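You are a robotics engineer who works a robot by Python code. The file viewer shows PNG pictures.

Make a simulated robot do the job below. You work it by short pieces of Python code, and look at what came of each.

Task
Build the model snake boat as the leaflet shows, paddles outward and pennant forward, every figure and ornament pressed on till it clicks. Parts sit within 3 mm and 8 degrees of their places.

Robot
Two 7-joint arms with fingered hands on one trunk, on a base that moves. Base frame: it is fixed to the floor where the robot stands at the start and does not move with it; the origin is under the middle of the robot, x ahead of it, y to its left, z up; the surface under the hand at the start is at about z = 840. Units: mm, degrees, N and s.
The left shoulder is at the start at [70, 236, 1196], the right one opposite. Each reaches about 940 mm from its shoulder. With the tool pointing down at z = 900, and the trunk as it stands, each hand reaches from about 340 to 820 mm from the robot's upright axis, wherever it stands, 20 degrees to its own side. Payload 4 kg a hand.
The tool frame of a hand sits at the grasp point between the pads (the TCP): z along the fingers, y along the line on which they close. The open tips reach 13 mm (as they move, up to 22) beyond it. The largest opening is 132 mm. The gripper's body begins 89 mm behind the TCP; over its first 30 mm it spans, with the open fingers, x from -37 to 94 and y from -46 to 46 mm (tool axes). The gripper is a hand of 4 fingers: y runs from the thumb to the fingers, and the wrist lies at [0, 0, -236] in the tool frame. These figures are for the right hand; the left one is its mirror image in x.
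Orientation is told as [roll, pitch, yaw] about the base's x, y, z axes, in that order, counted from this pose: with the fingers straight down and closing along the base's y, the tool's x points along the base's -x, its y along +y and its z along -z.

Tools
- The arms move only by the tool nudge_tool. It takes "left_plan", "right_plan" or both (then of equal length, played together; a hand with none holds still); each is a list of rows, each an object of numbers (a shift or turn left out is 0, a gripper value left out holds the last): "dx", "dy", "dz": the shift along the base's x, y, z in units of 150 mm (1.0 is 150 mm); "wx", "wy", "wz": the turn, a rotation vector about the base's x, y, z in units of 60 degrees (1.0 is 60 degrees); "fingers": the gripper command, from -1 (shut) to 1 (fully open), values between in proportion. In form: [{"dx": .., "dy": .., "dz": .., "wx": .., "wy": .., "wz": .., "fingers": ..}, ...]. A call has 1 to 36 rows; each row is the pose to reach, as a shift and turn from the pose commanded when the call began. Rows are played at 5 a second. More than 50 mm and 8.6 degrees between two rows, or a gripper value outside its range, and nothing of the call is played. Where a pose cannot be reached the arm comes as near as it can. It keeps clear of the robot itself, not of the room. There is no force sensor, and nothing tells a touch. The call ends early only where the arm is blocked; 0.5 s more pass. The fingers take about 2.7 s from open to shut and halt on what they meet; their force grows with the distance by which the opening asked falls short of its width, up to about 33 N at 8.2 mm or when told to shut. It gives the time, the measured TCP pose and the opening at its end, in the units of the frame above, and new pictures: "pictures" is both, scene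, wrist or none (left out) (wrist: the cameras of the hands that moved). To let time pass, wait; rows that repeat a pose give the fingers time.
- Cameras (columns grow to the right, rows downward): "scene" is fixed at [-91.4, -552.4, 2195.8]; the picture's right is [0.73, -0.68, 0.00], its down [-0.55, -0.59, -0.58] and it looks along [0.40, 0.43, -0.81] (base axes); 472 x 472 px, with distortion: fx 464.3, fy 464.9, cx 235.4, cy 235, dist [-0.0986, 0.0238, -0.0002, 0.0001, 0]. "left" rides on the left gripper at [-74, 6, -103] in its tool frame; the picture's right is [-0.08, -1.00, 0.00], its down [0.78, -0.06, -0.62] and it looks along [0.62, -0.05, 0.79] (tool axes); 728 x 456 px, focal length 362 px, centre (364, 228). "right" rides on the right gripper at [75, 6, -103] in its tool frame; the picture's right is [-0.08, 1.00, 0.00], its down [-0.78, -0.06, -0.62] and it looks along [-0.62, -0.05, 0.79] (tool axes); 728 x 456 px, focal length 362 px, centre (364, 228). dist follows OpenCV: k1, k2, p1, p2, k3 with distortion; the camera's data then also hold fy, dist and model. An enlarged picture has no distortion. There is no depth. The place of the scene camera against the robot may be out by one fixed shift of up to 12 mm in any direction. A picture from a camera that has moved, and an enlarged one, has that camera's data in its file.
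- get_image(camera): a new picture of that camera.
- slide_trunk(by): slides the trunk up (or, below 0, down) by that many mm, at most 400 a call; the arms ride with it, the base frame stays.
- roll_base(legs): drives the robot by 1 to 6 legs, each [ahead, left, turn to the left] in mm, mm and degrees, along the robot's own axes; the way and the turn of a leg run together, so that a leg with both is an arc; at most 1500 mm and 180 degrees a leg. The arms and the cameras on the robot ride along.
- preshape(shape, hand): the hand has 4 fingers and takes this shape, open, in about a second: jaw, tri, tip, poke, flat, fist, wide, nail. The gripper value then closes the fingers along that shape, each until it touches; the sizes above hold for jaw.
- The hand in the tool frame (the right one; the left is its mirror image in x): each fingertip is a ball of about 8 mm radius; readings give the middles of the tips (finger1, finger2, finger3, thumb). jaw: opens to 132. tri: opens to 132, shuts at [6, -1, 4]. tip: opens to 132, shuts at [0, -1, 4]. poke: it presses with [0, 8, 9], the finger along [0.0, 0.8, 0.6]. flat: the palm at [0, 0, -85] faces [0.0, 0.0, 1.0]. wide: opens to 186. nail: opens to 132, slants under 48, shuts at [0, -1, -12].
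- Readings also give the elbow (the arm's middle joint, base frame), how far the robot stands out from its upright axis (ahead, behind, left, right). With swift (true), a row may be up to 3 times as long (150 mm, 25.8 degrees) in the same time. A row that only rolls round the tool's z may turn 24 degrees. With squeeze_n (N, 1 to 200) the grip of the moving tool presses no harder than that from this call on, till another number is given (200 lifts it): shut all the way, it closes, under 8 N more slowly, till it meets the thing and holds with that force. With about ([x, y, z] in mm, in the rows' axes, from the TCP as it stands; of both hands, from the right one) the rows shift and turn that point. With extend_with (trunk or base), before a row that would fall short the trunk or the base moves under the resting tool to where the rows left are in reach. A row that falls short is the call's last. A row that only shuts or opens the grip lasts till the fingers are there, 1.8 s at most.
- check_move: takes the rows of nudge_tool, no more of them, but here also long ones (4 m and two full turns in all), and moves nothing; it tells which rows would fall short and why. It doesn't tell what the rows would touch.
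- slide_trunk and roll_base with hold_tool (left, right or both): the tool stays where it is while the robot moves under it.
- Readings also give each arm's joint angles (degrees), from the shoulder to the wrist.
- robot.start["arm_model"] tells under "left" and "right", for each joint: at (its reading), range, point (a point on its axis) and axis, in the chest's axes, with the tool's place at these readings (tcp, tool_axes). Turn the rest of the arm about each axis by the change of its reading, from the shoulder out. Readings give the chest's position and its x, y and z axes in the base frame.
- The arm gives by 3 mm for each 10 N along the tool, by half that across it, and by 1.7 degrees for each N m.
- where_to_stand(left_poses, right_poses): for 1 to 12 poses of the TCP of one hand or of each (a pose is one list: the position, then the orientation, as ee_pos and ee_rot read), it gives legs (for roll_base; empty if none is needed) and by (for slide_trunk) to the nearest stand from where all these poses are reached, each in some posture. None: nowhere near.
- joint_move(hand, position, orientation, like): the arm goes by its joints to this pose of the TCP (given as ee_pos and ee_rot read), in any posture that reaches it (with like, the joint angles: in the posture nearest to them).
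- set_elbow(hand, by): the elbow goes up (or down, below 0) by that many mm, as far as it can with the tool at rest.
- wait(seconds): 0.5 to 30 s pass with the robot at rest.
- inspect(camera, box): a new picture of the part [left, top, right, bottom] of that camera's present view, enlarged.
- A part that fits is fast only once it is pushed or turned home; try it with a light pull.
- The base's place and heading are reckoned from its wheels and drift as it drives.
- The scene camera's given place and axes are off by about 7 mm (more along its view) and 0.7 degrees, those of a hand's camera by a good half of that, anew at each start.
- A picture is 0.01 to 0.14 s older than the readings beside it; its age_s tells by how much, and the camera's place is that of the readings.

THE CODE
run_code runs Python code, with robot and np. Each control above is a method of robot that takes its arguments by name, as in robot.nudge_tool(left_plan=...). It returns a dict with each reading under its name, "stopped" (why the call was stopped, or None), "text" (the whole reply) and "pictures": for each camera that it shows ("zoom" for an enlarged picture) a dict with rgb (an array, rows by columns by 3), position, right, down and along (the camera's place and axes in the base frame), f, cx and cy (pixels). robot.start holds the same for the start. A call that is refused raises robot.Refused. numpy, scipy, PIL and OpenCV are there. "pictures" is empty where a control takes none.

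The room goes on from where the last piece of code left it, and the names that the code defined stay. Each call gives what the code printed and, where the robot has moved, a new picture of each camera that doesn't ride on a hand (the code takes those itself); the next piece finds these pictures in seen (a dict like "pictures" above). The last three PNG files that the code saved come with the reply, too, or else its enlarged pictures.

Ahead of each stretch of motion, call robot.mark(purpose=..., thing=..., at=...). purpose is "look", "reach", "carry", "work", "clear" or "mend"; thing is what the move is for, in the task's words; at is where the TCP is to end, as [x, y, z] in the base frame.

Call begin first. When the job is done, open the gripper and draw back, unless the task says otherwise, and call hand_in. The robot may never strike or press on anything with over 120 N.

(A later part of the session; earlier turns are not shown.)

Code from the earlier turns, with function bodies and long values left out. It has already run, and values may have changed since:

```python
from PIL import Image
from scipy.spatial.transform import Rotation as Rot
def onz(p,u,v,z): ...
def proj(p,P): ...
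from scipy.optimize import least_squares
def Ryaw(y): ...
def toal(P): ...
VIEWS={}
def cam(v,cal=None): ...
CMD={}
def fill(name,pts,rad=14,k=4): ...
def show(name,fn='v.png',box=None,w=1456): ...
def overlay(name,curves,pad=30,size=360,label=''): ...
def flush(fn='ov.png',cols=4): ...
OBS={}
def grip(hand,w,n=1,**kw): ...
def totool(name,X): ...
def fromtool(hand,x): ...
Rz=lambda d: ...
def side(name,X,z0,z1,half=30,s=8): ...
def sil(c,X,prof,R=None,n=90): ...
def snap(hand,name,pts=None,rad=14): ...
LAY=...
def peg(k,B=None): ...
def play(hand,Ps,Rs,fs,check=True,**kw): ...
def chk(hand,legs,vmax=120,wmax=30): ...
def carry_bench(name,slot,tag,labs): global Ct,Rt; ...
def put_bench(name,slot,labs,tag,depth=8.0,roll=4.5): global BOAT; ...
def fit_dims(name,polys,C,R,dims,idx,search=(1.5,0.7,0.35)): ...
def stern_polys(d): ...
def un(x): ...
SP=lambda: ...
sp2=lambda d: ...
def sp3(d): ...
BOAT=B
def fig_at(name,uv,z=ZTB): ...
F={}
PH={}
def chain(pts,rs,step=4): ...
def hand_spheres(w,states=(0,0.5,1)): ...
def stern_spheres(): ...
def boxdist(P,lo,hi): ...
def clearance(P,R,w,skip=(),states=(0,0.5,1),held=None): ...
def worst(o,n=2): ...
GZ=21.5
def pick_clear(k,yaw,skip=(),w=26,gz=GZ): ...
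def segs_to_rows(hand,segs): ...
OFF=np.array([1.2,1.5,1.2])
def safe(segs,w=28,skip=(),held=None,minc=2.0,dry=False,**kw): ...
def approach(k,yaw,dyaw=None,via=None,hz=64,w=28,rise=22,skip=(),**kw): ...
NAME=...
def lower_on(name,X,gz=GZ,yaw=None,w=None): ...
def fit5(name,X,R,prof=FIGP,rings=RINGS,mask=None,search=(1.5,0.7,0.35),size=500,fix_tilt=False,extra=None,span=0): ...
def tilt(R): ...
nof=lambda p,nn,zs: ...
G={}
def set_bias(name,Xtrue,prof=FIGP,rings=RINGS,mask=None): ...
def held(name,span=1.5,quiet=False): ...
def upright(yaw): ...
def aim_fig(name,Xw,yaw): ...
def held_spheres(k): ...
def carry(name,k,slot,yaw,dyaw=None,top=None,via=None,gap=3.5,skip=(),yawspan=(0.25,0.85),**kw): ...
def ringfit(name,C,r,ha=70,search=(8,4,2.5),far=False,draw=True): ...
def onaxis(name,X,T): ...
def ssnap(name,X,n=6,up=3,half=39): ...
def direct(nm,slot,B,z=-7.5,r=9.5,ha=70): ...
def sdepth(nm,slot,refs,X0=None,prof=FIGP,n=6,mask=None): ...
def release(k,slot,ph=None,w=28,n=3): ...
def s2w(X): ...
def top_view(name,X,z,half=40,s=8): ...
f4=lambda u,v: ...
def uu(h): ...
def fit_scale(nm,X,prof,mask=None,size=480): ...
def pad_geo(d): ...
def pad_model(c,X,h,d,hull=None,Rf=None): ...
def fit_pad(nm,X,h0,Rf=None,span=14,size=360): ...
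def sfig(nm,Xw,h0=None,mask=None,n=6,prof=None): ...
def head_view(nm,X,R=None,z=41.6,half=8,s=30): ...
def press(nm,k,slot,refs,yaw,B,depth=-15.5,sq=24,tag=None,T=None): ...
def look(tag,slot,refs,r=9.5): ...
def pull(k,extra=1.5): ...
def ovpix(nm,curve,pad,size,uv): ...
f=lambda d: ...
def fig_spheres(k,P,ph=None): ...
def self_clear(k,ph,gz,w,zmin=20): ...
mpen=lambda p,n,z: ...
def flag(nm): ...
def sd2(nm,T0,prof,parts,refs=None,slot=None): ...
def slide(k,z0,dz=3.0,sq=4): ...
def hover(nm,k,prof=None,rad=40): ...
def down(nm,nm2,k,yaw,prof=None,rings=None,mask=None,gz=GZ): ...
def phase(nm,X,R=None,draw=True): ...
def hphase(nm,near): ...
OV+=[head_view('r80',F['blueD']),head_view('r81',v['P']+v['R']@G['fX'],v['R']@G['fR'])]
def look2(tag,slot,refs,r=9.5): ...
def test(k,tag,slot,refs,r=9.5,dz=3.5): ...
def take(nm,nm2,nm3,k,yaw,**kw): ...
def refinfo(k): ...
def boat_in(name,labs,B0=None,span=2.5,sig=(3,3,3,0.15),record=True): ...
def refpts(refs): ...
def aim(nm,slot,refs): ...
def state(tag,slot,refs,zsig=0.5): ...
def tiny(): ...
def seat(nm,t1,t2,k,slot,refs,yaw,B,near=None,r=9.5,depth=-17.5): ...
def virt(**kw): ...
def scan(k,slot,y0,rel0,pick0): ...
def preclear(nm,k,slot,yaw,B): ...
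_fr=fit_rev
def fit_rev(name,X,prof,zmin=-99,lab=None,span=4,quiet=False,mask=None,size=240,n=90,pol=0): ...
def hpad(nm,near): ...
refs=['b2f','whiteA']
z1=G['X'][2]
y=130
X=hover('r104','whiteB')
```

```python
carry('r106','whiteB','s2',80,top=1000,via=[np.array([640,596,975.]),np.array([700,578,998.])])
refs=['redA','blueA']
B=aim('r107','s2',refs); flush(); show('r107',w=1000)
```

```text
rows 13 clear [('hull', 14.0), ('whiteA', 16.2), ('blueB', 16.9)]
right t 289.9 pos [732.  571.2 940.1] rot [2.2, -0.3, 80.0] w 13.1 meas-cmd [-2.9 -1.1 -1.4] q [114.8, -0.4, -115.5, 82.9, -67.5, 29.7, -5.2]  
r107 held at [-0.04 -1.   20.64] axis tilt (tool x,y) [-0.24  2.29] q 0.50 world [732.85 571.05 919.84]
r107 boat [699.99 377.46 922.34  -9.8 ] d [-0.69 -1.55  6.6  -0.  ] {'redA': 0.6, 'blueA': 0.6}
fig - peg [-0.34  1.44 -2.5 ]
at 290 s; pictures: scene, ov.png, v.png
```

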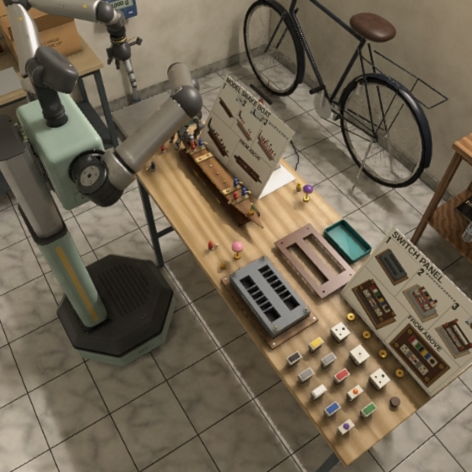

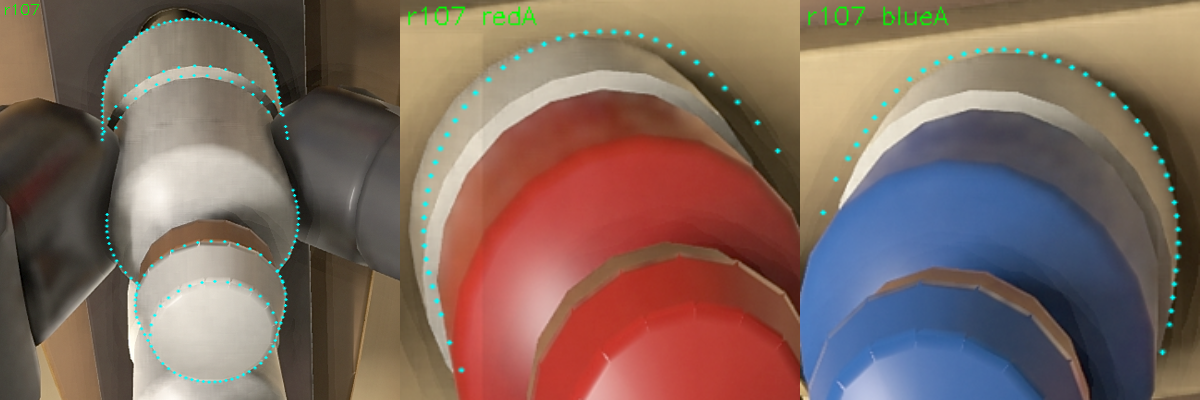

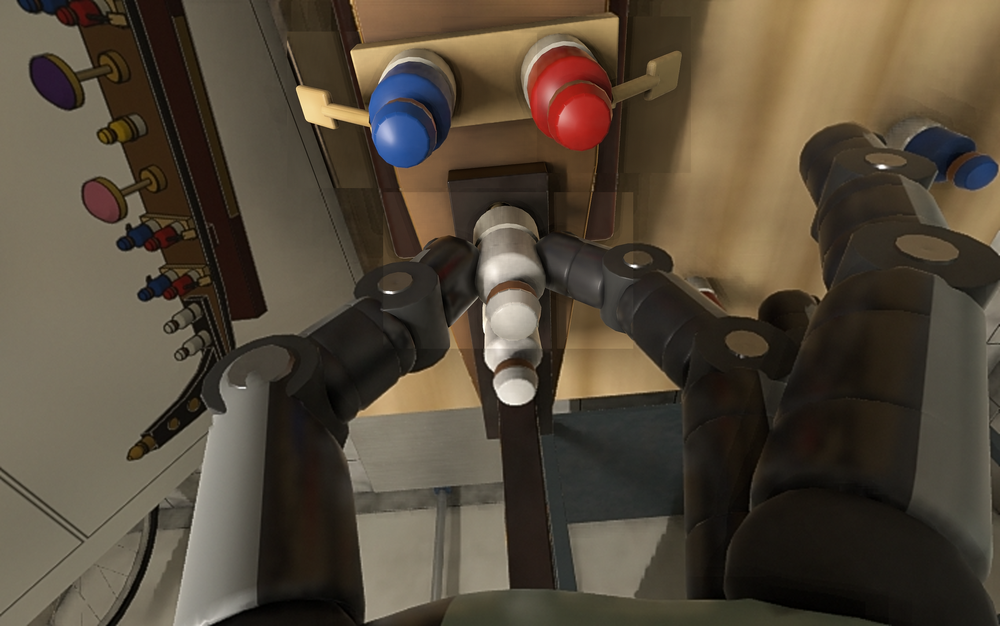

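```python
G['baseonly']=False; OV.clear()
B=boat_in('r107',refs,span=2.5,sig=(3,3,0.8,0.1)); v=VIEWS['r107']; print('fig - peg',(v['P']+v['R']@G['X']-peg('s2',B)).round(2))
for k in refs:
    X0=peg(refinfo(k)[0],B); out=[]
    for z,r,ha,far in [(11,9.5,60,False),(37.5,6.5,70,False),(41.6,5.3,70,True)]:
        Y,rr,q=ringfit('r107',X0+[0,0,z],r,ha,far=far,search=(6,3,2),draw=False); out.append((((Y-B[:3])@Rz(B[3]))[:2].round(2),round(rr,2),round(q,2)))
    print(k,out)
flush()
```

```text
r107 boat [700.61 378.57 915.99  -9.8 ] d [-0.07 -0.43  0.25  0.  ] {'redA': 0.9, 'blueA': 0.9}
fig - peg [-0.95  0.32  3.85]
redA [(array([-18.05, 154.97]), np.float64(9.51), np.float64(0.03)), (array([-18.09, 155.08]), np.float64(6.7), np.float64(0.45)), (array([-17.9 , 154.81]), np.float64(5.46), np.float64(0.06))]
blueA [(array([ 18.01, 154.9 ]), np.float64(9.42), np.float64(0.14)), (array([ 18.22, 155.22]), np.float64(6.8), np.float64(0.41)), (array([ 17.91, 154.68]), np.float64(5.61), np.float64(0.4))]
at 290 s; pictures: ov.png
```

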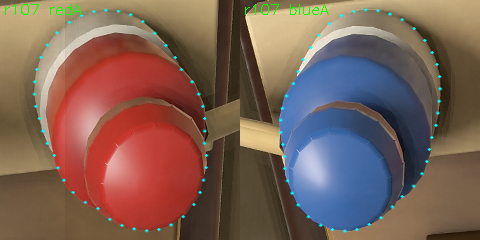

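```python
assert preclear('r107','whiteB','s2',80,B)>2.5
seat('r107','r108','r109','whiteB','s2',refs,80,B)
```

```text
at the press [('hull', 14.0), ('blueA', 19.5), ('whiteA', 19.5)]
right t 291.8 pos [734.  571.5 926.4] rot [2.0, -0.3, 80.0] w 13.8 meas-cmd [-1.8 -0.5  6.3] q [113.2, -0.7, -116.1, 82.2, -66.6, 28.4, -5.5]  
r108 held at [-0.03 -0.21 19.05] axis tilt (tool x,y) [-0.29  1.91] q 0.40 world [733.68 571.   907.06]
r108 boat [700.38 378.15 915.76  -9.81] d [-0.23 -0.42 -0.23 -0.01] {'redA': 2.5, 'blueA': 3.6}
   figure - peg [ 0.09  0.7  -8.7 ] depth on axis -7.46 cmd depth -17.5
   bottom edge: depth -7.21 r 9.44 lat -0.02 q 0.02
   force ~24 N
right t 292.5 pos [733.6 570.8 928.3] rot [2.1, 0.0, 80.0] w 13.3 meas-cmd [-2.2 -1.2  1. ] q [113.4, -0.8, -116.0, 82.2, -67.0, 28.8, -5.5]  
right t 293.5 pos [735.3 570.8 929.6] rot [2.1, -0.1, 80.0] w 12.8 meas-cmd [-0.5 -1.2 -1.2] q [113.6, -0.5, -115.8, 82.7, -67.1, 28.6, -5.3]  
r109 held at [-1.000e-02 -7.300e-01  2.106e+01] axis tilt (tool x,y) [-0.19  2.01] q 0.37 world [735.   570.93 908.86]
r109 boat [701.87 378.51 916.09  -9.8 ] d [ 1.26 -0.07  0.1  -0.  ] {'redA': 0.7, 'blueA': 0.8}
   figure - peg [-0.07  0.27 -7.23] depth on axis -6.77 cmd depth -6.79
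   bottom edge: depth -6.54 r 9.49 lat 0.06 q 0.03
   tips slid 2.0, part rose 1.5
at 293 s; pictures: scene, ov.png
```

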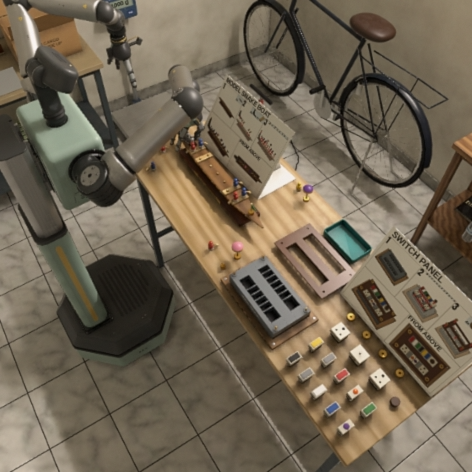

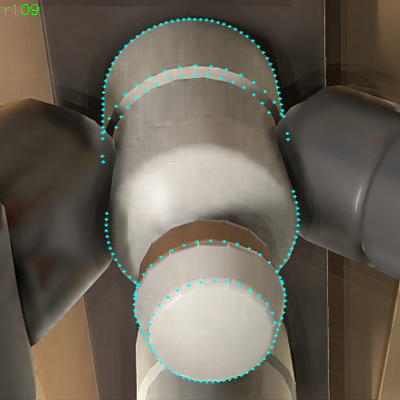

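```python
def test(k,tag,slot,refs,r=9.5,dz=4.0):
    zn=-7.0-(G['X0z']-G['X'][2]); z1=G['X'][2]
    robot.mark(purpose='work',thing=NAME[k],at=[float(q) for q in G['P0']-OFF+[0,0,zn+dz]])
    slide(k,zn,dz=dz); G['fX']=G['fX']+[0,0,dz*0.8]; G['X']=G['X']+[0,0,dz*0.8]
    OV.clear(); look(tag,slot,refs,r); print('   tips slid %.1f'%(G['X'][2]-z1))
z1=G['X'][2]
play('right',[G['P0']+[0,0,z] for z in (-5.7,-4.6)],[G['R0']]*2,[None]*2)
G['fX']=G['fX']+[0,0,2]; G['X']=G['X']+[0,0,2]; OV.clear(); look('r110','s2',refs); print('slid',G['X'][2]-z1); tiny()
```

```text
right t 294.4 pos [734.8 570.2 930.8] rot [2.1, 0.0, 80.1] w 12.8 meas-cmd [-1.  -1.8 -2.2] q [113.7, -0.6, -115.8, 82.4, -67.2, 28.9, -5.5]  
r110 held at [ 0.06 -0.42 22.47] axis tilt (tool x,y) [-0.23  2.02] q 0.32 world [734.19 571.03 907.92]
r110 boat [700.95 378.4  915.93  -9.8 ] d [ 0.35 -0.17 -0.06 -0.  ] {'redA': 0.6, 'blueA': 0.7}
   figure - peg [ 0.03  0.48 -8.01] depth on axis -7.13 cmd depth -4.6
   bottom edge: depth -6.87 r 9.47 lat 0.01 q 0.03
slid 1.408480484867411
at 294 s; pictures: scene, ov.png
```

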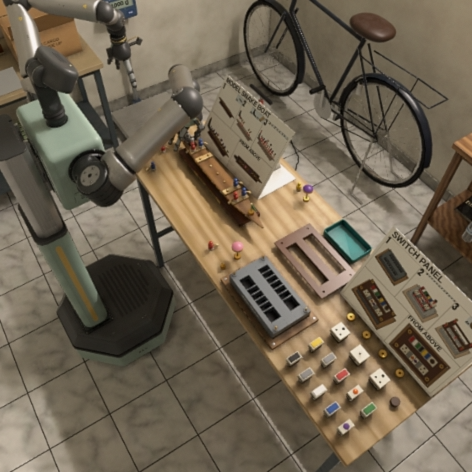

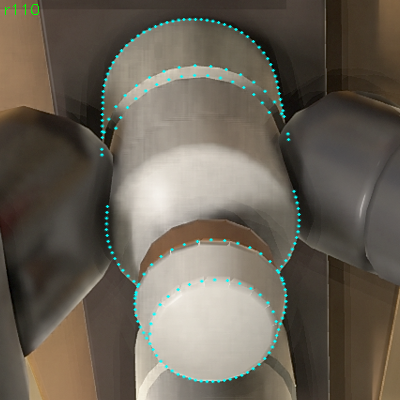

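```python
release('whiteB','s2')
y=-24.5; print(worst(clearance(F['redB']+[0,0,GZ],Ryaw(y),27,('redB',)),3))
approach('redB',y,rise=46,via=[np.array([690,590,1000.]),np.array([640,640,990.]),np.array([650,666,945.])],yawspan=(0.25,0.9),dry=True)
```

```text
right t 296.5 pos [733.6 571.2 932.5] rot [2.1, -0.1, 80.0] w 28.7 meas-cmd [-2.2 -0.8 -0.5] q [113.8, -0.6, -115.7, 82.5, -67.2, 28.9, -5.4]  
   tips [[22.8, 98.7, -9.9], [0.3, 22.1, 5.4], [-22.6, 100.0, -10.2], [0.3, -23.5, 3.7]]
[('hull', 25.2), ('stern', 40.7), ('plinth', 44.8)]
rows 22 clear [('whiteB', 3.0), ('pegs', 14.8), ('redB', 15.3)]
at 296 s; pictures: scene
```

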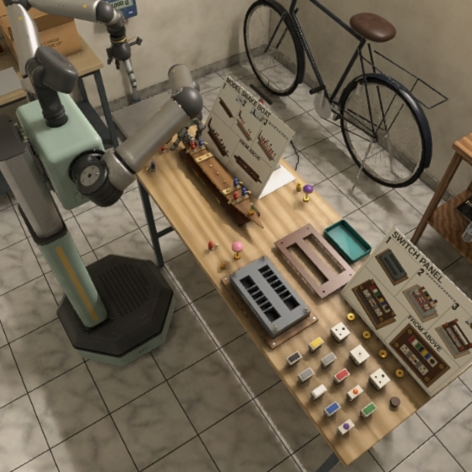

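```python
approach('redB',y,rise=46,via=[np.array([690,590,1000.]),np.array([640,640,990.]),np.array([650,666,945.])],yawspan=(0.25,0.9))
X=hover('r111','redB'); hd=phase('r111',X); PH['redB']=0.6+(hd-0.6+11.25)%22.5-11.25; print(PH['redB'])
assert np.linalg.norm(totool('r111',X)[:2])<5 and abs(PH['redB']-0.6)<3
rel=take('r111','r112','r113','redB',y); OV[:]=OV[-1:]; flush()
G['ph']=rel+180; yp=170.2-rel; print(yp)
carry('r113','redB','b2n',yp,dyaw=yp-y,top=990,via=[np.array([625,620,960.]),np.array([625,520,985.]),np.array([680,480,985.])],yawspan=(0.2,0.88),dry=True)
```

```text
rows 22 clear [('whiteB', 3.0), ('pegs', 14.8), ('redB', 15.3)]
right t 301.2 pos [656.  671.8 905. ] rot [-0.2, 0.1, -24.4] w 28.7 meas-cmd [-0.6 -1.5 -1.2] q [109.6, -10.2, -107.6, 89.0, -69.1, 19.6, 115.7]  
r111 None [655.46 673.04 841.  ] q 0.33
moved [0.1 1.3 0. ]
r111 corner heading mod 22.5: 0.0  fit 0.011 (worst 0.052)
0.0
right t 302.7 pos [656.8 674.3 861.6] rot [0.0, 0.2, -24.4] w 28.7 meas-cmd [-0.3 -1.  -2.2] q [105.9, -11.8, -111.3, 87.5, -66.0, 16.6, 115.7]  
r112 None [654.97 673.05 841.  ] q 0.69
bias [-0.34  0.01  0.56] [-0.67  0.24] at [ 0.32 -1.65 20.35]
right t 304.8 pos [656.9 674.2 861.8] rot [0.0, 0.2, -24.4] w 15.7 meas-cmd [-0.2 -1.1 -2. ] q [105.9, -11.8, -111.3, 87.5, -66.0, 16.5, 115.7]  
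   tips [[22.7, 86.8, 0.4], [-0.5, 14.9, 4.1], [-22.8, 84.3, 0.7], [-0.7, -13.6, 3.1]]
r113 held at [-5.08 -0.21 30.62] axis tilt (tool x,y) [-4.49  0.76] q 0.62 world [660.51 672.08 830.87]
r113 corner heading mod 22.5: 4.5  fit 0.091 (worst 0.094)
   paddle 4.5 rel to tool 28.9
141.26854407036592
rows 32 clear [('bench', 5.3), ('hull', 14.0), ('blueA', 22.8)]
at 305 s; pictures: scene, ov.png
```

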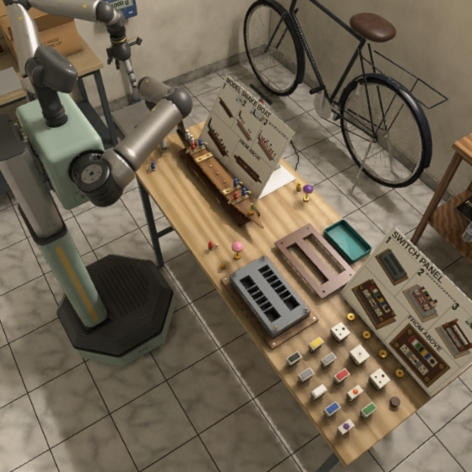

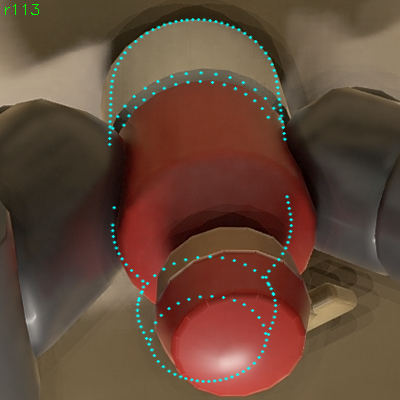

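```python
def held_ms(name,X0):
    v=VIEWS[name]; best=[]
    for dy in (0,1,2):
        for ty in (1.5,3.5):
            G['fX']=X0+G['dX']+[0,dy,-1.0]; Rt_=Rot.from_rotvec([np.radians(ty),0,0]).as_matrix(); G['fR']=Rt_@G['dR']@v['R'].T
            n0=len(OV); Xa,Ra,q=fit5(name,v['P']+v['R']@G['fX'],v['R']@G['fR'],G['prof'],G['rings'],mask=G['mask'],span=1.0,size=400); del OV[n0:]
            fX=v['R'].T@(Xa-v['P']); best.append((q+0.1*max(abs((fX-G['dX']-X0)[2]+1)-1.5,0),fX,v['R'].T@Ra))
    b=min(best,key=lambda t:t[0]); G['fX'],G['fR']=b[1],b[2]; print([round(t[0],2) for t in best]); held(name,span=0)
OV.clear(); held_ms('r113',totool('r112',F['redB'])); rel=hphase('r113',0.3); flush()
```

```text
[np.float64(0.5), np.float64(0.47), np.float64(0.57), np.float64(0.61), np.float64(0.59), np.float64(0.53)]
r113 held at [ 0.39 -0.32 18.45] axis tilt (tool x,y) [0.18 4.71] q 0.60 world [655.53 674.25 843.05]
r113 corner heading mod 22.5: 1.2  fit 0.007 (worst 0.049)
   paddle 1.2 rel to tool 25.6
at 305 s; pictures: ov.png
```

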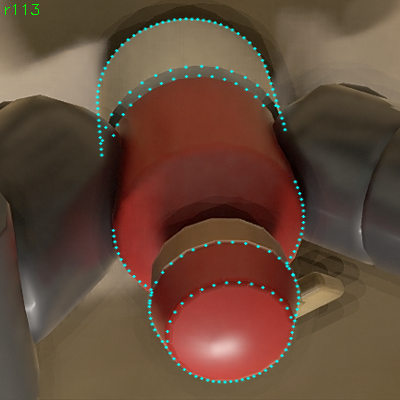

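```python
G['ph']=rel+180; yp=170.2-rel; print(yp)
for d in (0,-3): preclear('r113','redB','b2n',yp+d,BOAT)
carry('r113','redB','b2n',yp,dyaw=yp-y,top=985,via=[np.array([630,610,955.]),np.array([640,520,980.])],yawspan=(0.12,0.9),dry=True)
```

```text
144.5976243166205
at the press [('bench', 3.4), ('blueA', 4.7), ('redA', 6.1)]
at the press [('bench', 3.2), ('blueA', 3.9), ('redA', 8.1)]
rows 29 clear [('bench', 5.3), ('redA', 10.7), ('blueA', 11.9)]
at 305 s; pictures: none, as the robot has not moved
```

```python
carry('r113','redB','b2n',yp,dyaw=yp-y,top=985,via=[np.array([630,610,955.]),np.array([640,520,980.])],yawspan=(0.12,0.9))
refs=['b2f','pin','blueA']
B=aim('r114','b2n',refs); rel=hphase('r114',170.2); flush(); show('r114',w=1000)
```

```text
rows 29 clear [('bench', 5.3), ('redA', 10.7), ('blueA', 11.9)]
right t 311.2 pos [700.  482.2 937.3] rot [5.0, -0.1, 144.3] w 15.7 meas-cmd [-1.5 -1.1 -1.6] q [126.0, 5.4, -129.9, 98.8, -54.6, 32.6, -64.0]  
r114 held at [ 0.31 -0.35 18.44] axis tilt (tool x,y) [0.48 4.66] q 0.53 world [699.79 481.68 919.42]
r114 boat [702.14 379.44 916.24  -9.46] d [1.46 0.44 0.5  0.35] {'b2f': 0.2, 'pin': 0.3, 'blueA': 1.0}
fig - peg [-1.03  0.64  3.17]
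r114 corner heading mod 22.5: 12.5  fit 0.012 (worst 0.051)
   paddle 170.0 rel to tool 25.6
at 311 s; pictures: scene, ov.png, v.png
```

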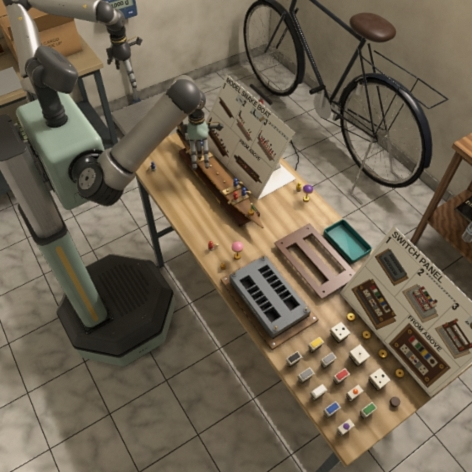

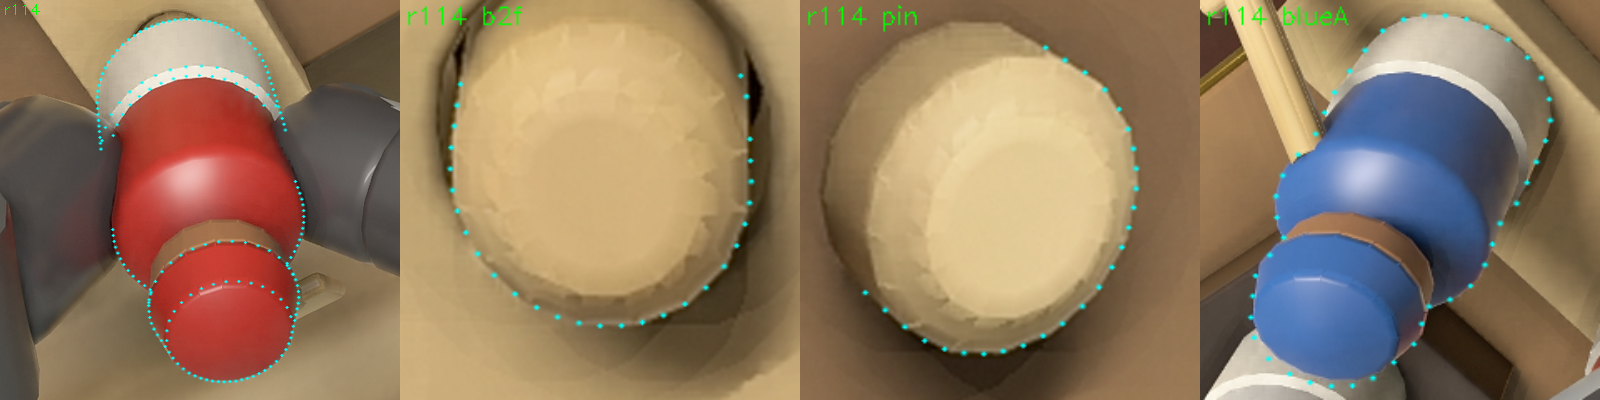

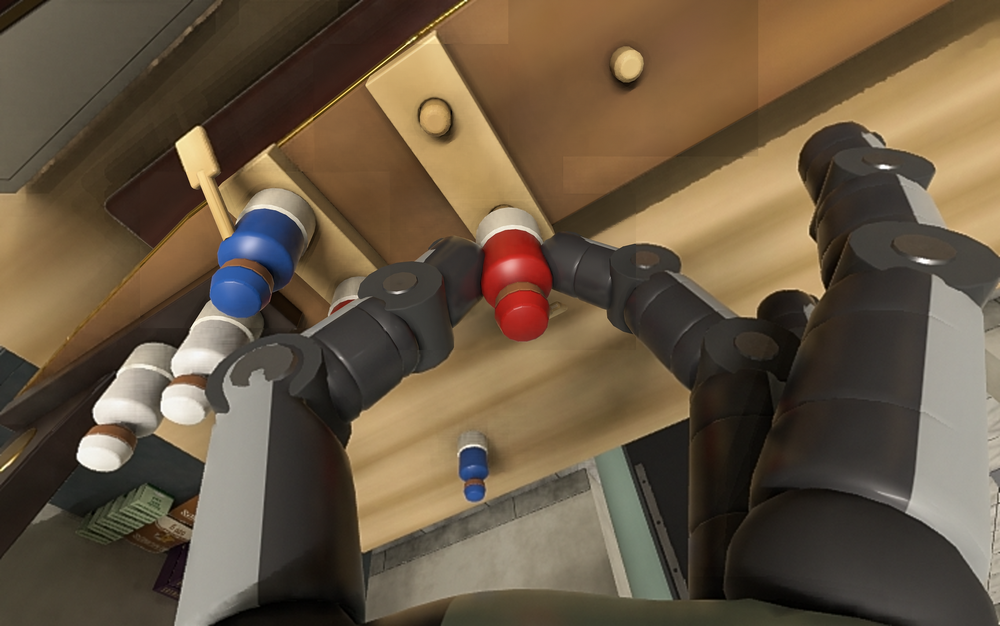

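```python
seat('r114','r115','r116','redB','b2n',refs,144.8,B,170.2)
```

```text
right t 313.1 pos [702.1 482.4 926.2] rot [4.5, 0.6, 144.5] w 16.4 meas-cmd [-0.2 -0.3  8. ] q [122.9, 6.4, -127.8, 98.4, -57.2, 29.0, -65.1]  
r115 held at [ 0.15  0.42 16.55] axis tilt (tool x,y) [1.04 4.32] q 0.52 world [701.21 480.8  909.27]
r115 boat [702.34 379.11 915.87  -9.49] d [ 0.2  -0.34 -0.38 -0.03] {'b2f': 0.6, 'pin': 2.4, 'blueA': 2.3}
   figure - peg [ 0.13  0.1  -6.59] depth on axis -6.7 cmd depth -17.5
   bottom edge: depth -6.91 r 9.42 lat -0.13 q 0.11
   force ~30 N
right t 313.8 pos [701.7 482.1 926.8] rot [4.7, 0.5, 144.7] w 16.3 meas-cmd [-0.6 -0.6  0. ] q [123.1, 6.5, -127.7, 98.5, -57.5, 29.4, -65.1]  
right t 314.9 pos [701.  480.9 928.2] rot [4.6, 0.4, 144.6] w 15.3 meas-cmd [-1.3 -1.8 -2.6] q [123.3, 6.7, -127.5, 98.8, -57.6, 29.5, -65.1]  
r116 held at [ 0.07 -0.7  19.3 ] axis tilt (tool x,y) [0.67 4.72] q 0.53 world [700.48 480.5  909.1 ]
r116 boat [701.67 378.75 915.89  -9.49] d [-0.47 -0.69 -0.35 -0.03] {'b2f': 0.6, 'pin': 2.3, 'blueA': 2.5}
   figure - peg [ 0.08  0.15 -6.79] depth on axis -6.78 cmd depth -4.89
   bottom edge: depth -6.95 r 9.41 lat -0.11 q 0.06
   tips slid 2.7
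r116 corner heading mod 22.5: 12.9  fit 0.013 (worst 0.050)
   paddle 170.4 rel to tool 25.9
at 315 s; pictures: scene, ov.png
```

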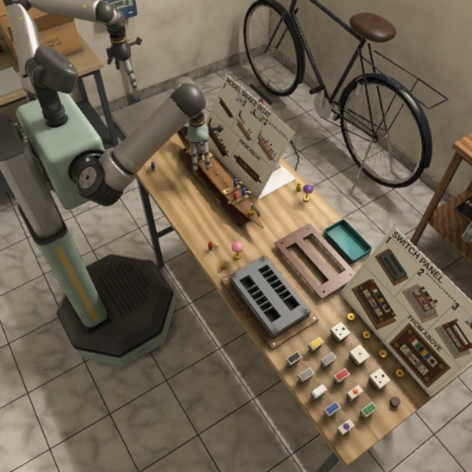

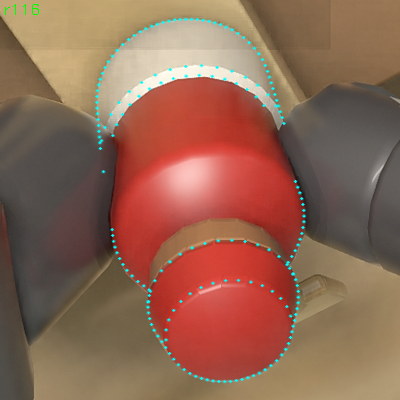

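```python
release('redB','b2n',170.4,w=26)
y=-10
def take(nm,nm2,nm3,k,yaw,**kw):
    t=down(nm,nm2,k,yaw,**kw)
    if abs(t[0])<1.8 and abs(t[1]+1.3)<2.2:
        grip('right',0,n=4,squeeze_n=18); snap('right',nm3,[F[k]+[0,0,20]],rad=30); held_ms(nm3,t)
        return hphase(nm3,PH[k]) if PH.get(k) is not None else None
    print('NOT CENTRED',t)
approach('blueB',y,dyaw=y-144.8,rise=46,via=[np.array([650,520,985.]),np.array([580,595,960.])],yawspan=(0.2,0.93))
X=hover('r117','blueB'); hd=phase('r117',X); PH['blueB']=145.1+(hd-145.1+11.25)%22.5-11.25; print(PH['blueB'])
assert np.linalg.norm(totool('r117',X)[:2])<5 and abs(PH['blueB']-145.1)<3
rel=take('r117','r118','r119','blueB',y,gz=22.2); OV[:]=OV[-1:]; flush()
G['ph']=rel+180; yp=(-9.8-rel)%360; print(yp); preclear('r119','blueB','b2f',yp,BOAT)
carry('r119','blueB','b2f',yp,dyaw=yp-y,top=1000,via=[np.array([600,540,965.]),np.array([680,470,1000.])],yawspan=(0.1,0.88),dry=True)
```

```text
right t 316.9 pos [701.5 481.4 928.9] rot [4.6, 0.5, 144.6] w 25.2 meas-cmd [-0.8 -1.3 -1.9] q [123.4, 6.6, -127.5, 98.7, -57.6, 29.6, -65.2]  
   tips [[22.9, 103.8, -12.3], [0.0, 21.0, 4.7], [-23.2, 101.6, -12.4], [-0.7, -23.5, 4.0]]
rows 28 clear [('redB', 2.9), ('blueA', 5.5), ('redA', 7.2)]
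right t 323.0 pos [563.  616.5 905.2] rot [-0.3, 0.2, -10.0] w 26.8 meas-cmd [-1.9 -1.4 -1. ] q [112.4, -0.3, -105.5, 115.4, -66.6, 13.8, 117.0]  
r117 None [562.88 615.74 841.  ] q 0.36
moved [-0.9 -0.7  0. ]
r117 corner heading mod 22.5: 11.8  fit 0.009 (worst 0.048)
146.75
right t 324.6 pos [563.3 617.4 863.4] rot [0.1, -0.1, -10.0] w 26.8 meas-cmd [-1.8 -1.6 -0.6] q [107.7, -1.9, -109.4, 113.9, -64.8, 8.1, 116.2]  
r118 None [563.43 615.62 841.  ] q 0.79
bias [ 0.3   0.07 -1.07] [-1.05  0.14] at [-0.14 -2.27 21.78]
right t 326.4 pos [563.4 617.4 863.5] rot [0.1, -0.1, -10.0] w 14.4 meas-cmd [-1.7 -1.6 -0.5] q [107.7, -1.9, -109.4, 114.0, -64.8, 8.1, 116.2]  
   tips [[22.9, 86.8, -0.3], [-0.2, 13.9, 4.9], [-23.4, 88.9, -1.3], [0.1, -15.0, 2.2]]
[np.float64(0.48), np.float64(0.48), np.float64(0.45), np.float64(0.43), np.float64(0.42), np.float64(0.48)]
r119 held at [ 0.09 -0.99 20.12] axis tilt (tool x,y) [-0.1   2.29] q 0.52 world [563.53 616.93 842.72]
r119 corner heading mod 22.5: 10.8  fit 0.007 (worst 0.050)
   paddle 145.8 rel to tool 155.8
194.39967135468822
at the press [('bench', 5.3), ('blueA', 8.0), ('redA', 9.3)]
rows 34 clear [('bench', 5.3), ('blueA', 13.2), ('redB', 13.7)]
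at 326 s; pictures: scene, ov.png
```

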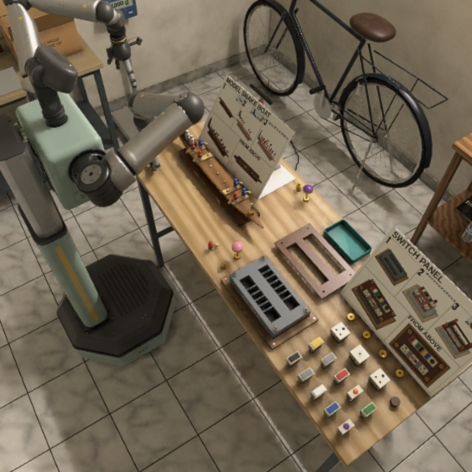

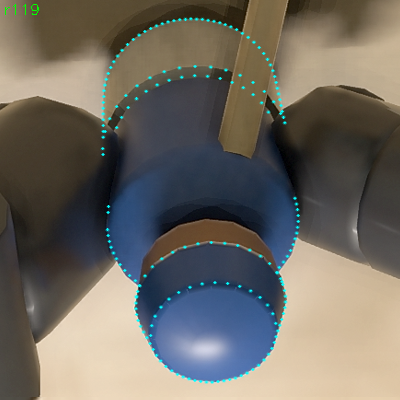

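```python
carry('r119','blueB','b2f',yp,dyaw=yp-y,top=1000,via=[np.array([600,540,965.]),np.array([680,470,1000.])],yawspan=(0.1,0.88))
snap('right','r120',[fromtool('right',G['X']-[0,0,20])]+refpts(['blueA','pin','sin','redB']),rad=26); OV.clear(); held('r120'); show('r120',w=1000)
c=cam('r120'); print({k:(proj(c,peg(k))*1000/2912).round() for k in ['pin','sin','b1f','b2n']})
```

```text
rows 34 clear [('bench', 5.3), ('blueA', 13.2), ('redB', 13.7)]
right t 333.5 pos [735.6 475.2 939.3] rot [2.2, 0.1, -165.7] w 14.4 meas-cmd [-1.  -0.6 -1.3] q [123.3, 7.6, -128.1, 94.6, -56.8, 29.1, -118.7]  
r120 held at [ 0.24 -0.98 19.69] axis tilt (tool x,y) [0.08 2.28] q 0.52 world [735.81 475.79 919.55]
{'pin': array([621., 301.]), 'sin': array([737., 333.]), 'b1f': array([322., 175.]), 'b2n': array([473., 320.])}
at 334 s; pictures: scene, v.png
```

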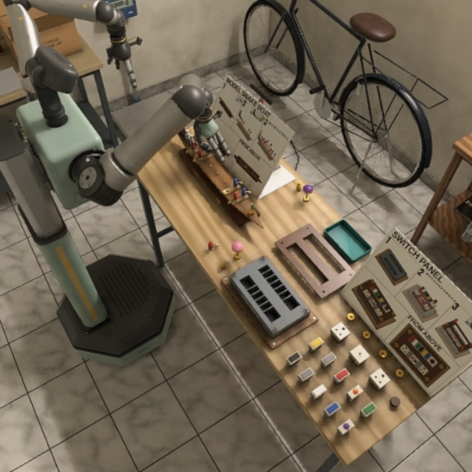

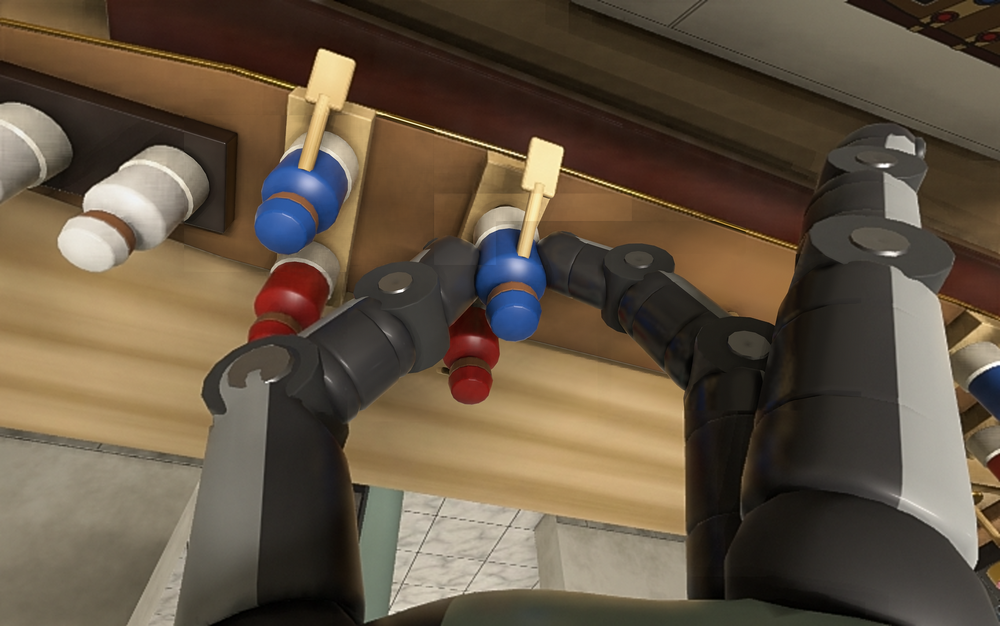

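```python
RM={}
def boat_in(name,labs,B0=None,span=2.5,sig=(3,3,3,0.15),record=True):
    B0=BOAT if B0 is None else B0; c=cam(name); ob={}; n0=len(OV); I={k:refinfo(k) for k in labs}; W_={k:(1.0 if k in LAY else 2.5) for k in labs}
    fr=lambda k,X,**kw:proj(c,_fr(name,X,I[k][1],zmin=I[k][2],quiet=True,mask=RM.get(k),n=200 if k in RM else 90,**kw))
    for k in labs: ob[k]=fr(k,peg(I[k][0],B0),span=span)
    def solve(ls):
        f=lambda B:np.r_[np.concatenate([(proj(c,peg(I[k][0],B))-ob[k])/W_[k] for k in ls]),(B-B0)/sig]
        s=least_squares(f,B0); return least_squares(f,s.x,loss='cauchy',f_scale=1.5)
    s=solve(labs); del OV[n0:]
    for k in labs:
        X=peg(I[k][0],s.x); e=np.linalg.norm(proj(c,X)-ob[k])/W_[k]
        ob[k]=fr(k,X if e>2.5 else onz(c,*ob[k],X[2]),lab=k,span=0); OBS.pop((name,k),None)
    s=solve(labs); r_={k:np.linalg.norm(proj(c,peg(I[k][0],s.x))-ob[k]) for k in labs}
    print(name,'boat',s.x.round(2),'d',(s.x-B0).round(2),{k:round(float(e),1) for k,e in r_.items()}); return s.x
RM['redB']=lambda p,n,z:z>32
refs=['blueA','whiteB','redB']; fill('r120',refpts(refs),rad=26)
B=boat_in('r120',refs,span=2.5,sig=(3,3,1,0.15)); v=VIEWS['r120']; print('fig - peg',(v['P']+v['R']@G['X']-peg('b2f',B)).round(2)); rel=hpad('r120',-9.8); OV[:]=OV[1:]; flush()
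```

```text
r120 boat [701.32 379.75 915.59  -9.76] d [ 0.65  0.74 -0.15  0.04] {'blueA': 0.9, 'whiteB': 0.8, 'redB': 5.9}
fig - peg [-0.2   0.54  3.97]
r120 paddle heading -10.4 q 0.55
at 334 s; pictures: ov.png
```

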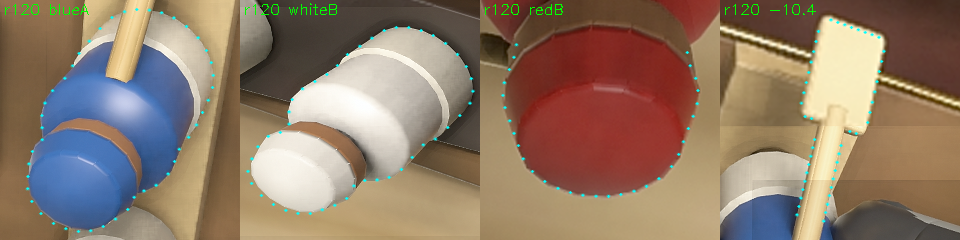

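```python
refs=['blueA','whiteB']
seat('r120','r121','r122','blueB','b2f',refs,194.7,B); hpad('r122',-9.8); OV.clear()
```

```text
right t 335.5 pos [736.2 475.6 926.1] rot [2.3, 0.2, -165.1] w 14.3 meas-cmd [-0.6  0.3  7. ] q [121.7, 7.4, -128.7, 94.0, -56.0, 27.7, -119.2]  
r121 held at [-0.12 -0.52 18.34] axis tilt (tool x,y) [0.31 2.33] q 0.48 world [735.28 475.57 908.1 ]
r121 boat [700.61 380.21 915.67  -9.76] d [-0.71  0.46  0.08  0.  ] {'blueA': 0.5, 'whiteB': 0.6}
   figure - peg [-0.03 -0.14 -7.56] depth on axis -7.45 cmd depth -17.5
   bottom edge: depth -6.10 r 9.97 lat 0.09 q 0.41
   force ~29 N
right t 336.2 pos [735.4 473.5 927.9] rot [2.4, -0.1, -165.0] w 14.1 meas-cmd [-1.4 -1.8 -0.4] q [122.0, 7.5, -128.6, 94.3, -56.3, 28.1, -119.2]  
right t 337.3 pos [734.6 475.8 929.5] rot [2.4, 0.0, -165.2] w 12.6 meas-cmd [-2.2  0.5 -2.8] q [122.3, 7.5, -128.4, 94.5, -56.4, 28.2, -119.1]  
r122 held at [ 0.11 -1.08 21.32] axis tilt (tool x,y) [-0.07  2.35] q 0.42 world [735.4  476.1  908.18]
r122 boat [700.88 380.69 915.63  -9.76] d [-0.44  0.94  0.04 -0.  ] {'blueA': 0.2, 'whiteB': 0.2}
   figure - peg [-0.18 -0.08 -7.45] depth on axis -7.09 cmd depth -4.35
   bottom edge: depth -5.84 r 9.89 lat 0.05 q 0.53
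   tips slid 3.0
r122 paddle heading -9.9 q 0.57
at 337 s; pictures: scene, ov.png
```

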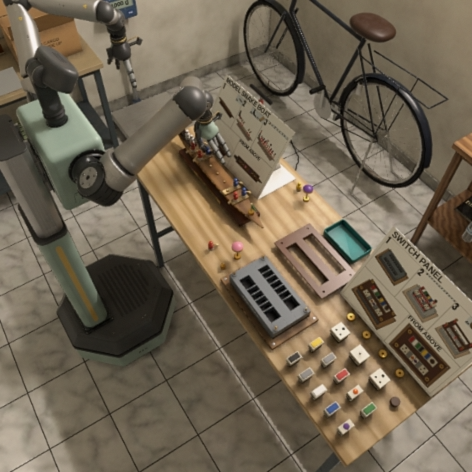

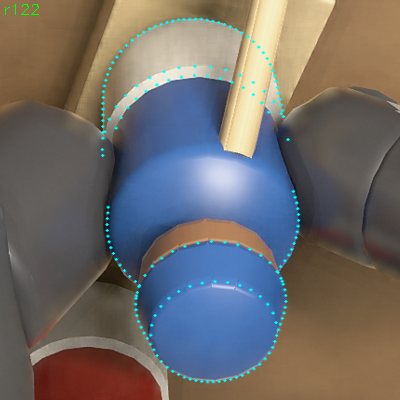

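```python
release('blueB','b2f',-9.9,w=26)
OV.clear()
c=cam('r79'); Xf=onz(c,167*2,160*2,841); Xk=onz(c,389*2,371*2,841); print(Xf,Xk,F['finial'],F['pink'])
ims=[side('r75',Xf,836,885,half=20,s=12),side('r74',Xf,836,885,half=20,s=12),side('r79',Xf,836,885,half=20,s=12)]
ssnap('sc15',Xf); ims.append(side('sc15',s2w(Xf)+[1.3,0,0],836-13.8,885-13.8,half=20,s=12))
Image.fromarray(np.hstack(ims)).save('s.png')
```

```text
right t 339.0 pos [735.4 474.4 931.3] rot [2.3, -0.1, -165.2] w 24.1 meas-cmd [-1.4 -0.9 -1. ] q [122.4, 7.6, -128.4, 94.5, -56.5, 28.3, -119.2]  
   tips [[22.8, 102.5, -12.4], [-0.5, 22.3, 5.4], [-22.1, 102.1, -13.6], [0.1, -22.5, 3.9]]
[455.45969885  73.66604995 841.        ] [521.69987259  75.02234881 841.        ] [461.  84. 841.] [524.41583035  77.71981453 841.        ]
at 339 s; pictures: scene, s.png
```

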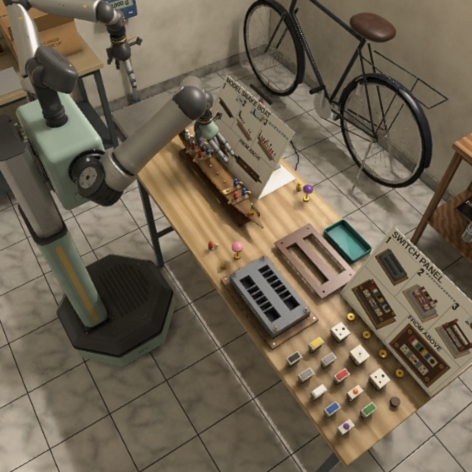

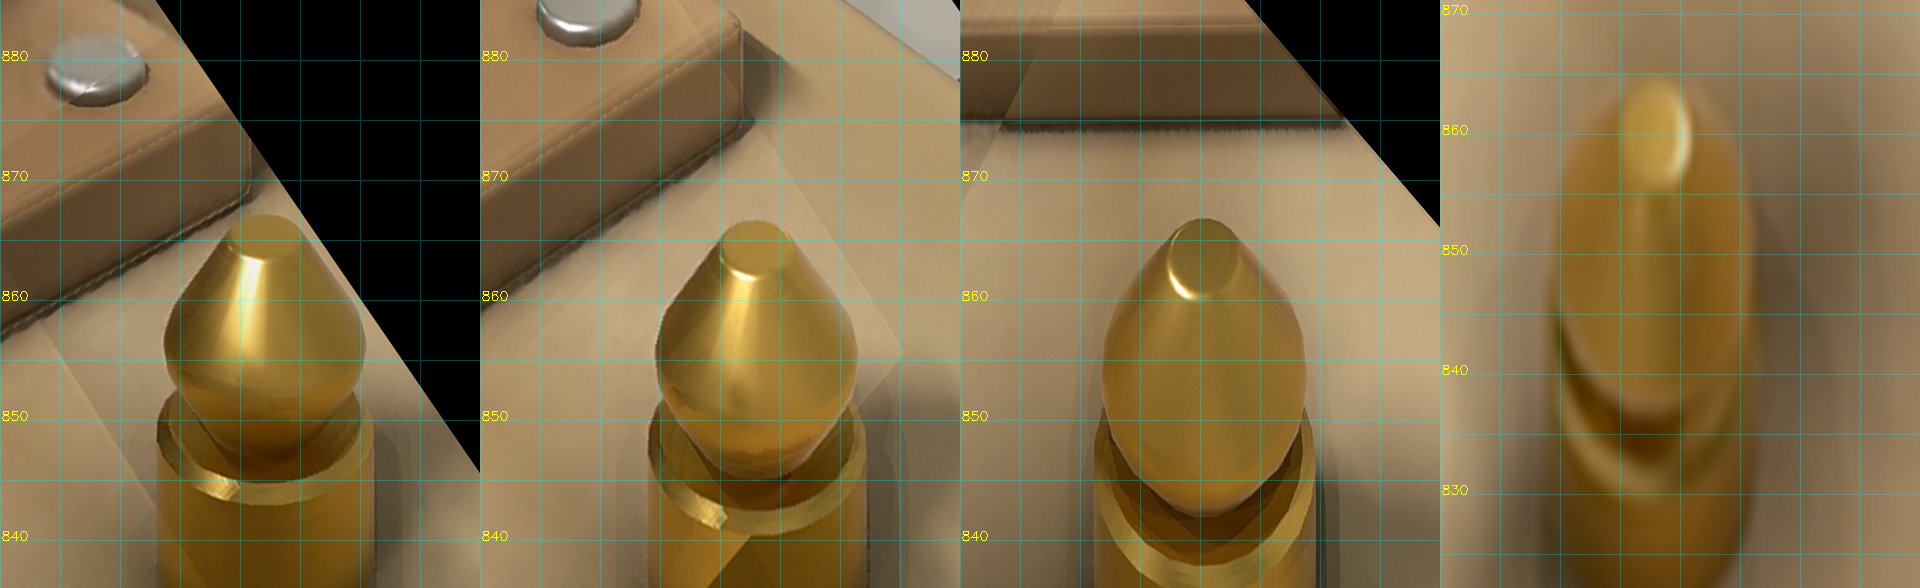

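```python
def side_pt(nm,X,u,z):
    c=cam(nm); d=np.array(X,float)-c['position']; d[2]=0; d/=np.linalg.norm(d); e=np.array([d[1],-d[0],0]); return c['position'],np.r_[X[:2],z]+e*u
def meet(rs):
    A_=np.zeros((3,3));b=np.zeros(3)
    for o,p in rs: d=(p-o)/np.linalg.norm(p-o); M=np.eye(3)-np.outer(d,d); A_+=M; b+=M@o
    return np.linalg.solve(A_,b)
o,p=side_pt('sc15',s2w(Xf)+[1.3,0,0],-2,860.5); sh=Xf-s2w(Xf)-[1.3,0,0]
rs=[side_pt('r75',Xf,2.0,865.5),side_pt('r74',Xf,3,864.5),side_pt('r79',Xf,0.5,863.7),(o+sh,p+sh)]
Tt=meet(rs); print(Tt,meet(rs[:3]))
Xf=np.r_[Tt[:2],841]
ims=[side(n,Xf,830,876,half=16,s=14) for n in ('r75','r74','r79')]+[side('sc15',s2w(Xf)+[1.3,0,0],830-13.8,876-13.8,half=16,s=14)]
Image.fromarray(np.hstack([i[:640] for i in ims])).save('s.png')
```

```text
[456.38581664  77.77574472 867.64742876] [455.53200591  76.76436696 866.54854758]
at 339 s; pictures: s.png
```

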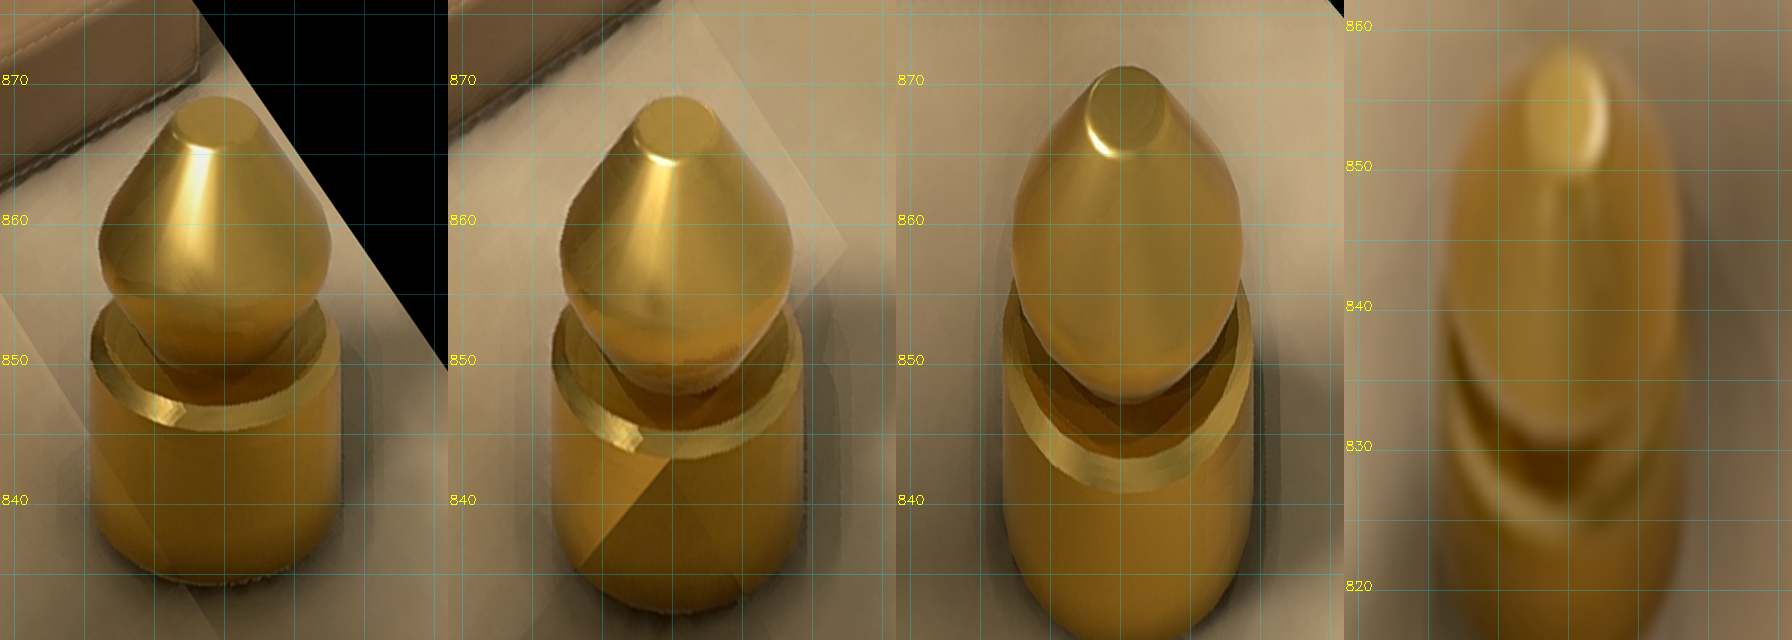

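```python
FINP=[(9,0),(9,10.7),(8,11.8),(5,11.85),(7.6,16),(8.3,18.3),(7.9,20),(3,27),(0.1,27.2)]; FINR=[(9,10.7,70),(8,11.8,55),(2.9,27.1,170)]
OV.clear(); F['finial']=fit_rev('r79',Xf,FINP,zmin=-1,size=400); fit_scale('r75',Xf,FINP,size=400)
UMBP=[(12,0),(12,12.5),(11,13.6),(2.9,13.65),(2.9,56),(20,56.05),(20,64),(17,69),(10,74),(0.1,76)]
F['pink']=fit_rev('r75',F['pink'],UMBP,zmin=-1,size=400,n=200,mask=lambda p,n,z:z<50,span=6); overlay('r75',[sil(cam('r75'),F['pink'],UMBP,n=200)[0]],size=400)
flush()
_fs2=fig_spheres
def fig_spheres(k,P,ph=None):
    if k=='finial': P=np.array(P,float); return chain([P+[0,0,4],P+[0,0,18],P+[0,0,24]],[9.5,8.4,4])
    return _fs2(k,P,ph)
print(toal(F['finial']),toal(F['pink']))
for y in range(0,200,20): print(y,worst(clearance(F['finial']+[0,0,18.5],Ryaw(y),27,('finial',)),3))
TS=peg((0,295,110)); P=CMD['right'][0]
for h in (100,150,200,250):
  D=np.array([0,0,h])
  for y,yq in ((80,80),(100,100),(130,100),(170,100)):
    print(h,y,yq,chk('right',[([np.r_[F['finial'][:2],1000-h],F['finial']+[0,0,80]-D],y-194.7),([F['finial']+[0,0,18]-D],0),([F['finial']+[0,0,140]-D,np.array([620,480,1080])-D,TS+[0,0,50]-D],yq-y),([TS+[0,0,0]-D],0)])[:110])
```

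```text
r79 None [455.88  77.77 841.  ] q 0.67
r75 [ 0.468 -0.462  0.974  0.992] 0.2
r75 None [526.07  79.41 841.  ] q 0.24
[438.1 148.1 841. ] [507.2 160.7 841. ]
0 [('redD', -17.2), ('panel', -12.4), ('pink', 37.7)]
20 [('panel', -9.4), ('redD', 9.3), ('pink', 36.0)]
40 [('panel', -1.1), ('pink', 20.2), ('redD', 35.4)]
60 [('pink', 2.9), ('panel', 11.4), ('redD', 59.8)]
80 [('pink', -11.4), ('panel', 25.1), ('redD', 73.0)]
100 [('pink', -12.6), ('panel', 10.3), ('redD', 62.8)]
120 [('panel', -6.4), ('pink', 0.7), ('redD', 50.6)]
140 [('panel', -10.8), ('pink', 18.0), ('redD', 36.8)]
160 [('panel', -11.2), ('redD', 28.5), ('pink', 34.1)]
180 [('panel', -11.2), ('redD', 30.7), ('pink', 31.4)]
100 80 80 20 right hand would fall short: row 5, 6, 7, 8, 9, 16, 17, 18, 19, 20 (row 5: joint 3, 5 at its end (1 is at t
100 100 100 20 right hand would fall short: row 5, 6, 7, 8, 9, 16, 17, 18, 19, 20 (row 5: joint 3, 5 at its end (1 is at t
100 130 100 20 right hand would fall short: row 5, 6, 7, 8, 9, 10, 16, 17, 18, 19, 20 (row 5: joint 3, 5 at its end (1 is 
100 170 100 20 right hand would fall short: row 5, 6, 7, 8, 9, 10, 16, 17, 18, 19, 20 (row 5: joint 3, 5 at its end (1 is 
150 80 80 20 right hand would fall short: row 5, 6, 7, 8, 9, 16, 17, 18, 19, 20 (row 5: joint 3, 5 at its end (1 is at t
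150 100 100 20 right hand would fall short: row 5, 6, 7, 8, 9, 16, 17, 18, 19, 20 (row 5: joint 3, 5 at its end (1 is at t
150 130 100 20 right hand would fall short: row 5, 6, 7, 8, 9, 16, 17, 18, 19, 20 (row 5: joint 3, 5 at its end (1 is at t
150 170 100 20 right hand would fall short: row 5, 6, 7, 8, 9, 16, 17, 18, 19, 20 (row 5: joint 3, 5 at its end (1 is at t
200 80 80 20 right hand would fall short: row 6, 7 (row 6: joint 3, 5 at its end (1 is at the shoulder); short by 35.0 m
200 100 100 20 right hand would fall short: row 6, 7 (row 6: joint 3, 5 at its end (1 is at the shoulder); short by 36.0 m
200 130 100 20 right hand would fall short: row 6, 7 (row 6: joint 3, 5 at its end (1 is at the shoulder); short by 40.0 m
200 170 100 20 right hand would fall short: row 6, 7 (row 6: joint 3, 5 at its end (1 is at the shoulder); short by 46.0 m
250 80 80 20 every row is in reach
250 100 100 20 every row is in reach
250 130 100 20 every row is in reach
250 170 100 20 every row is in reach
at 339 s; pictures: scene, ov.png
```

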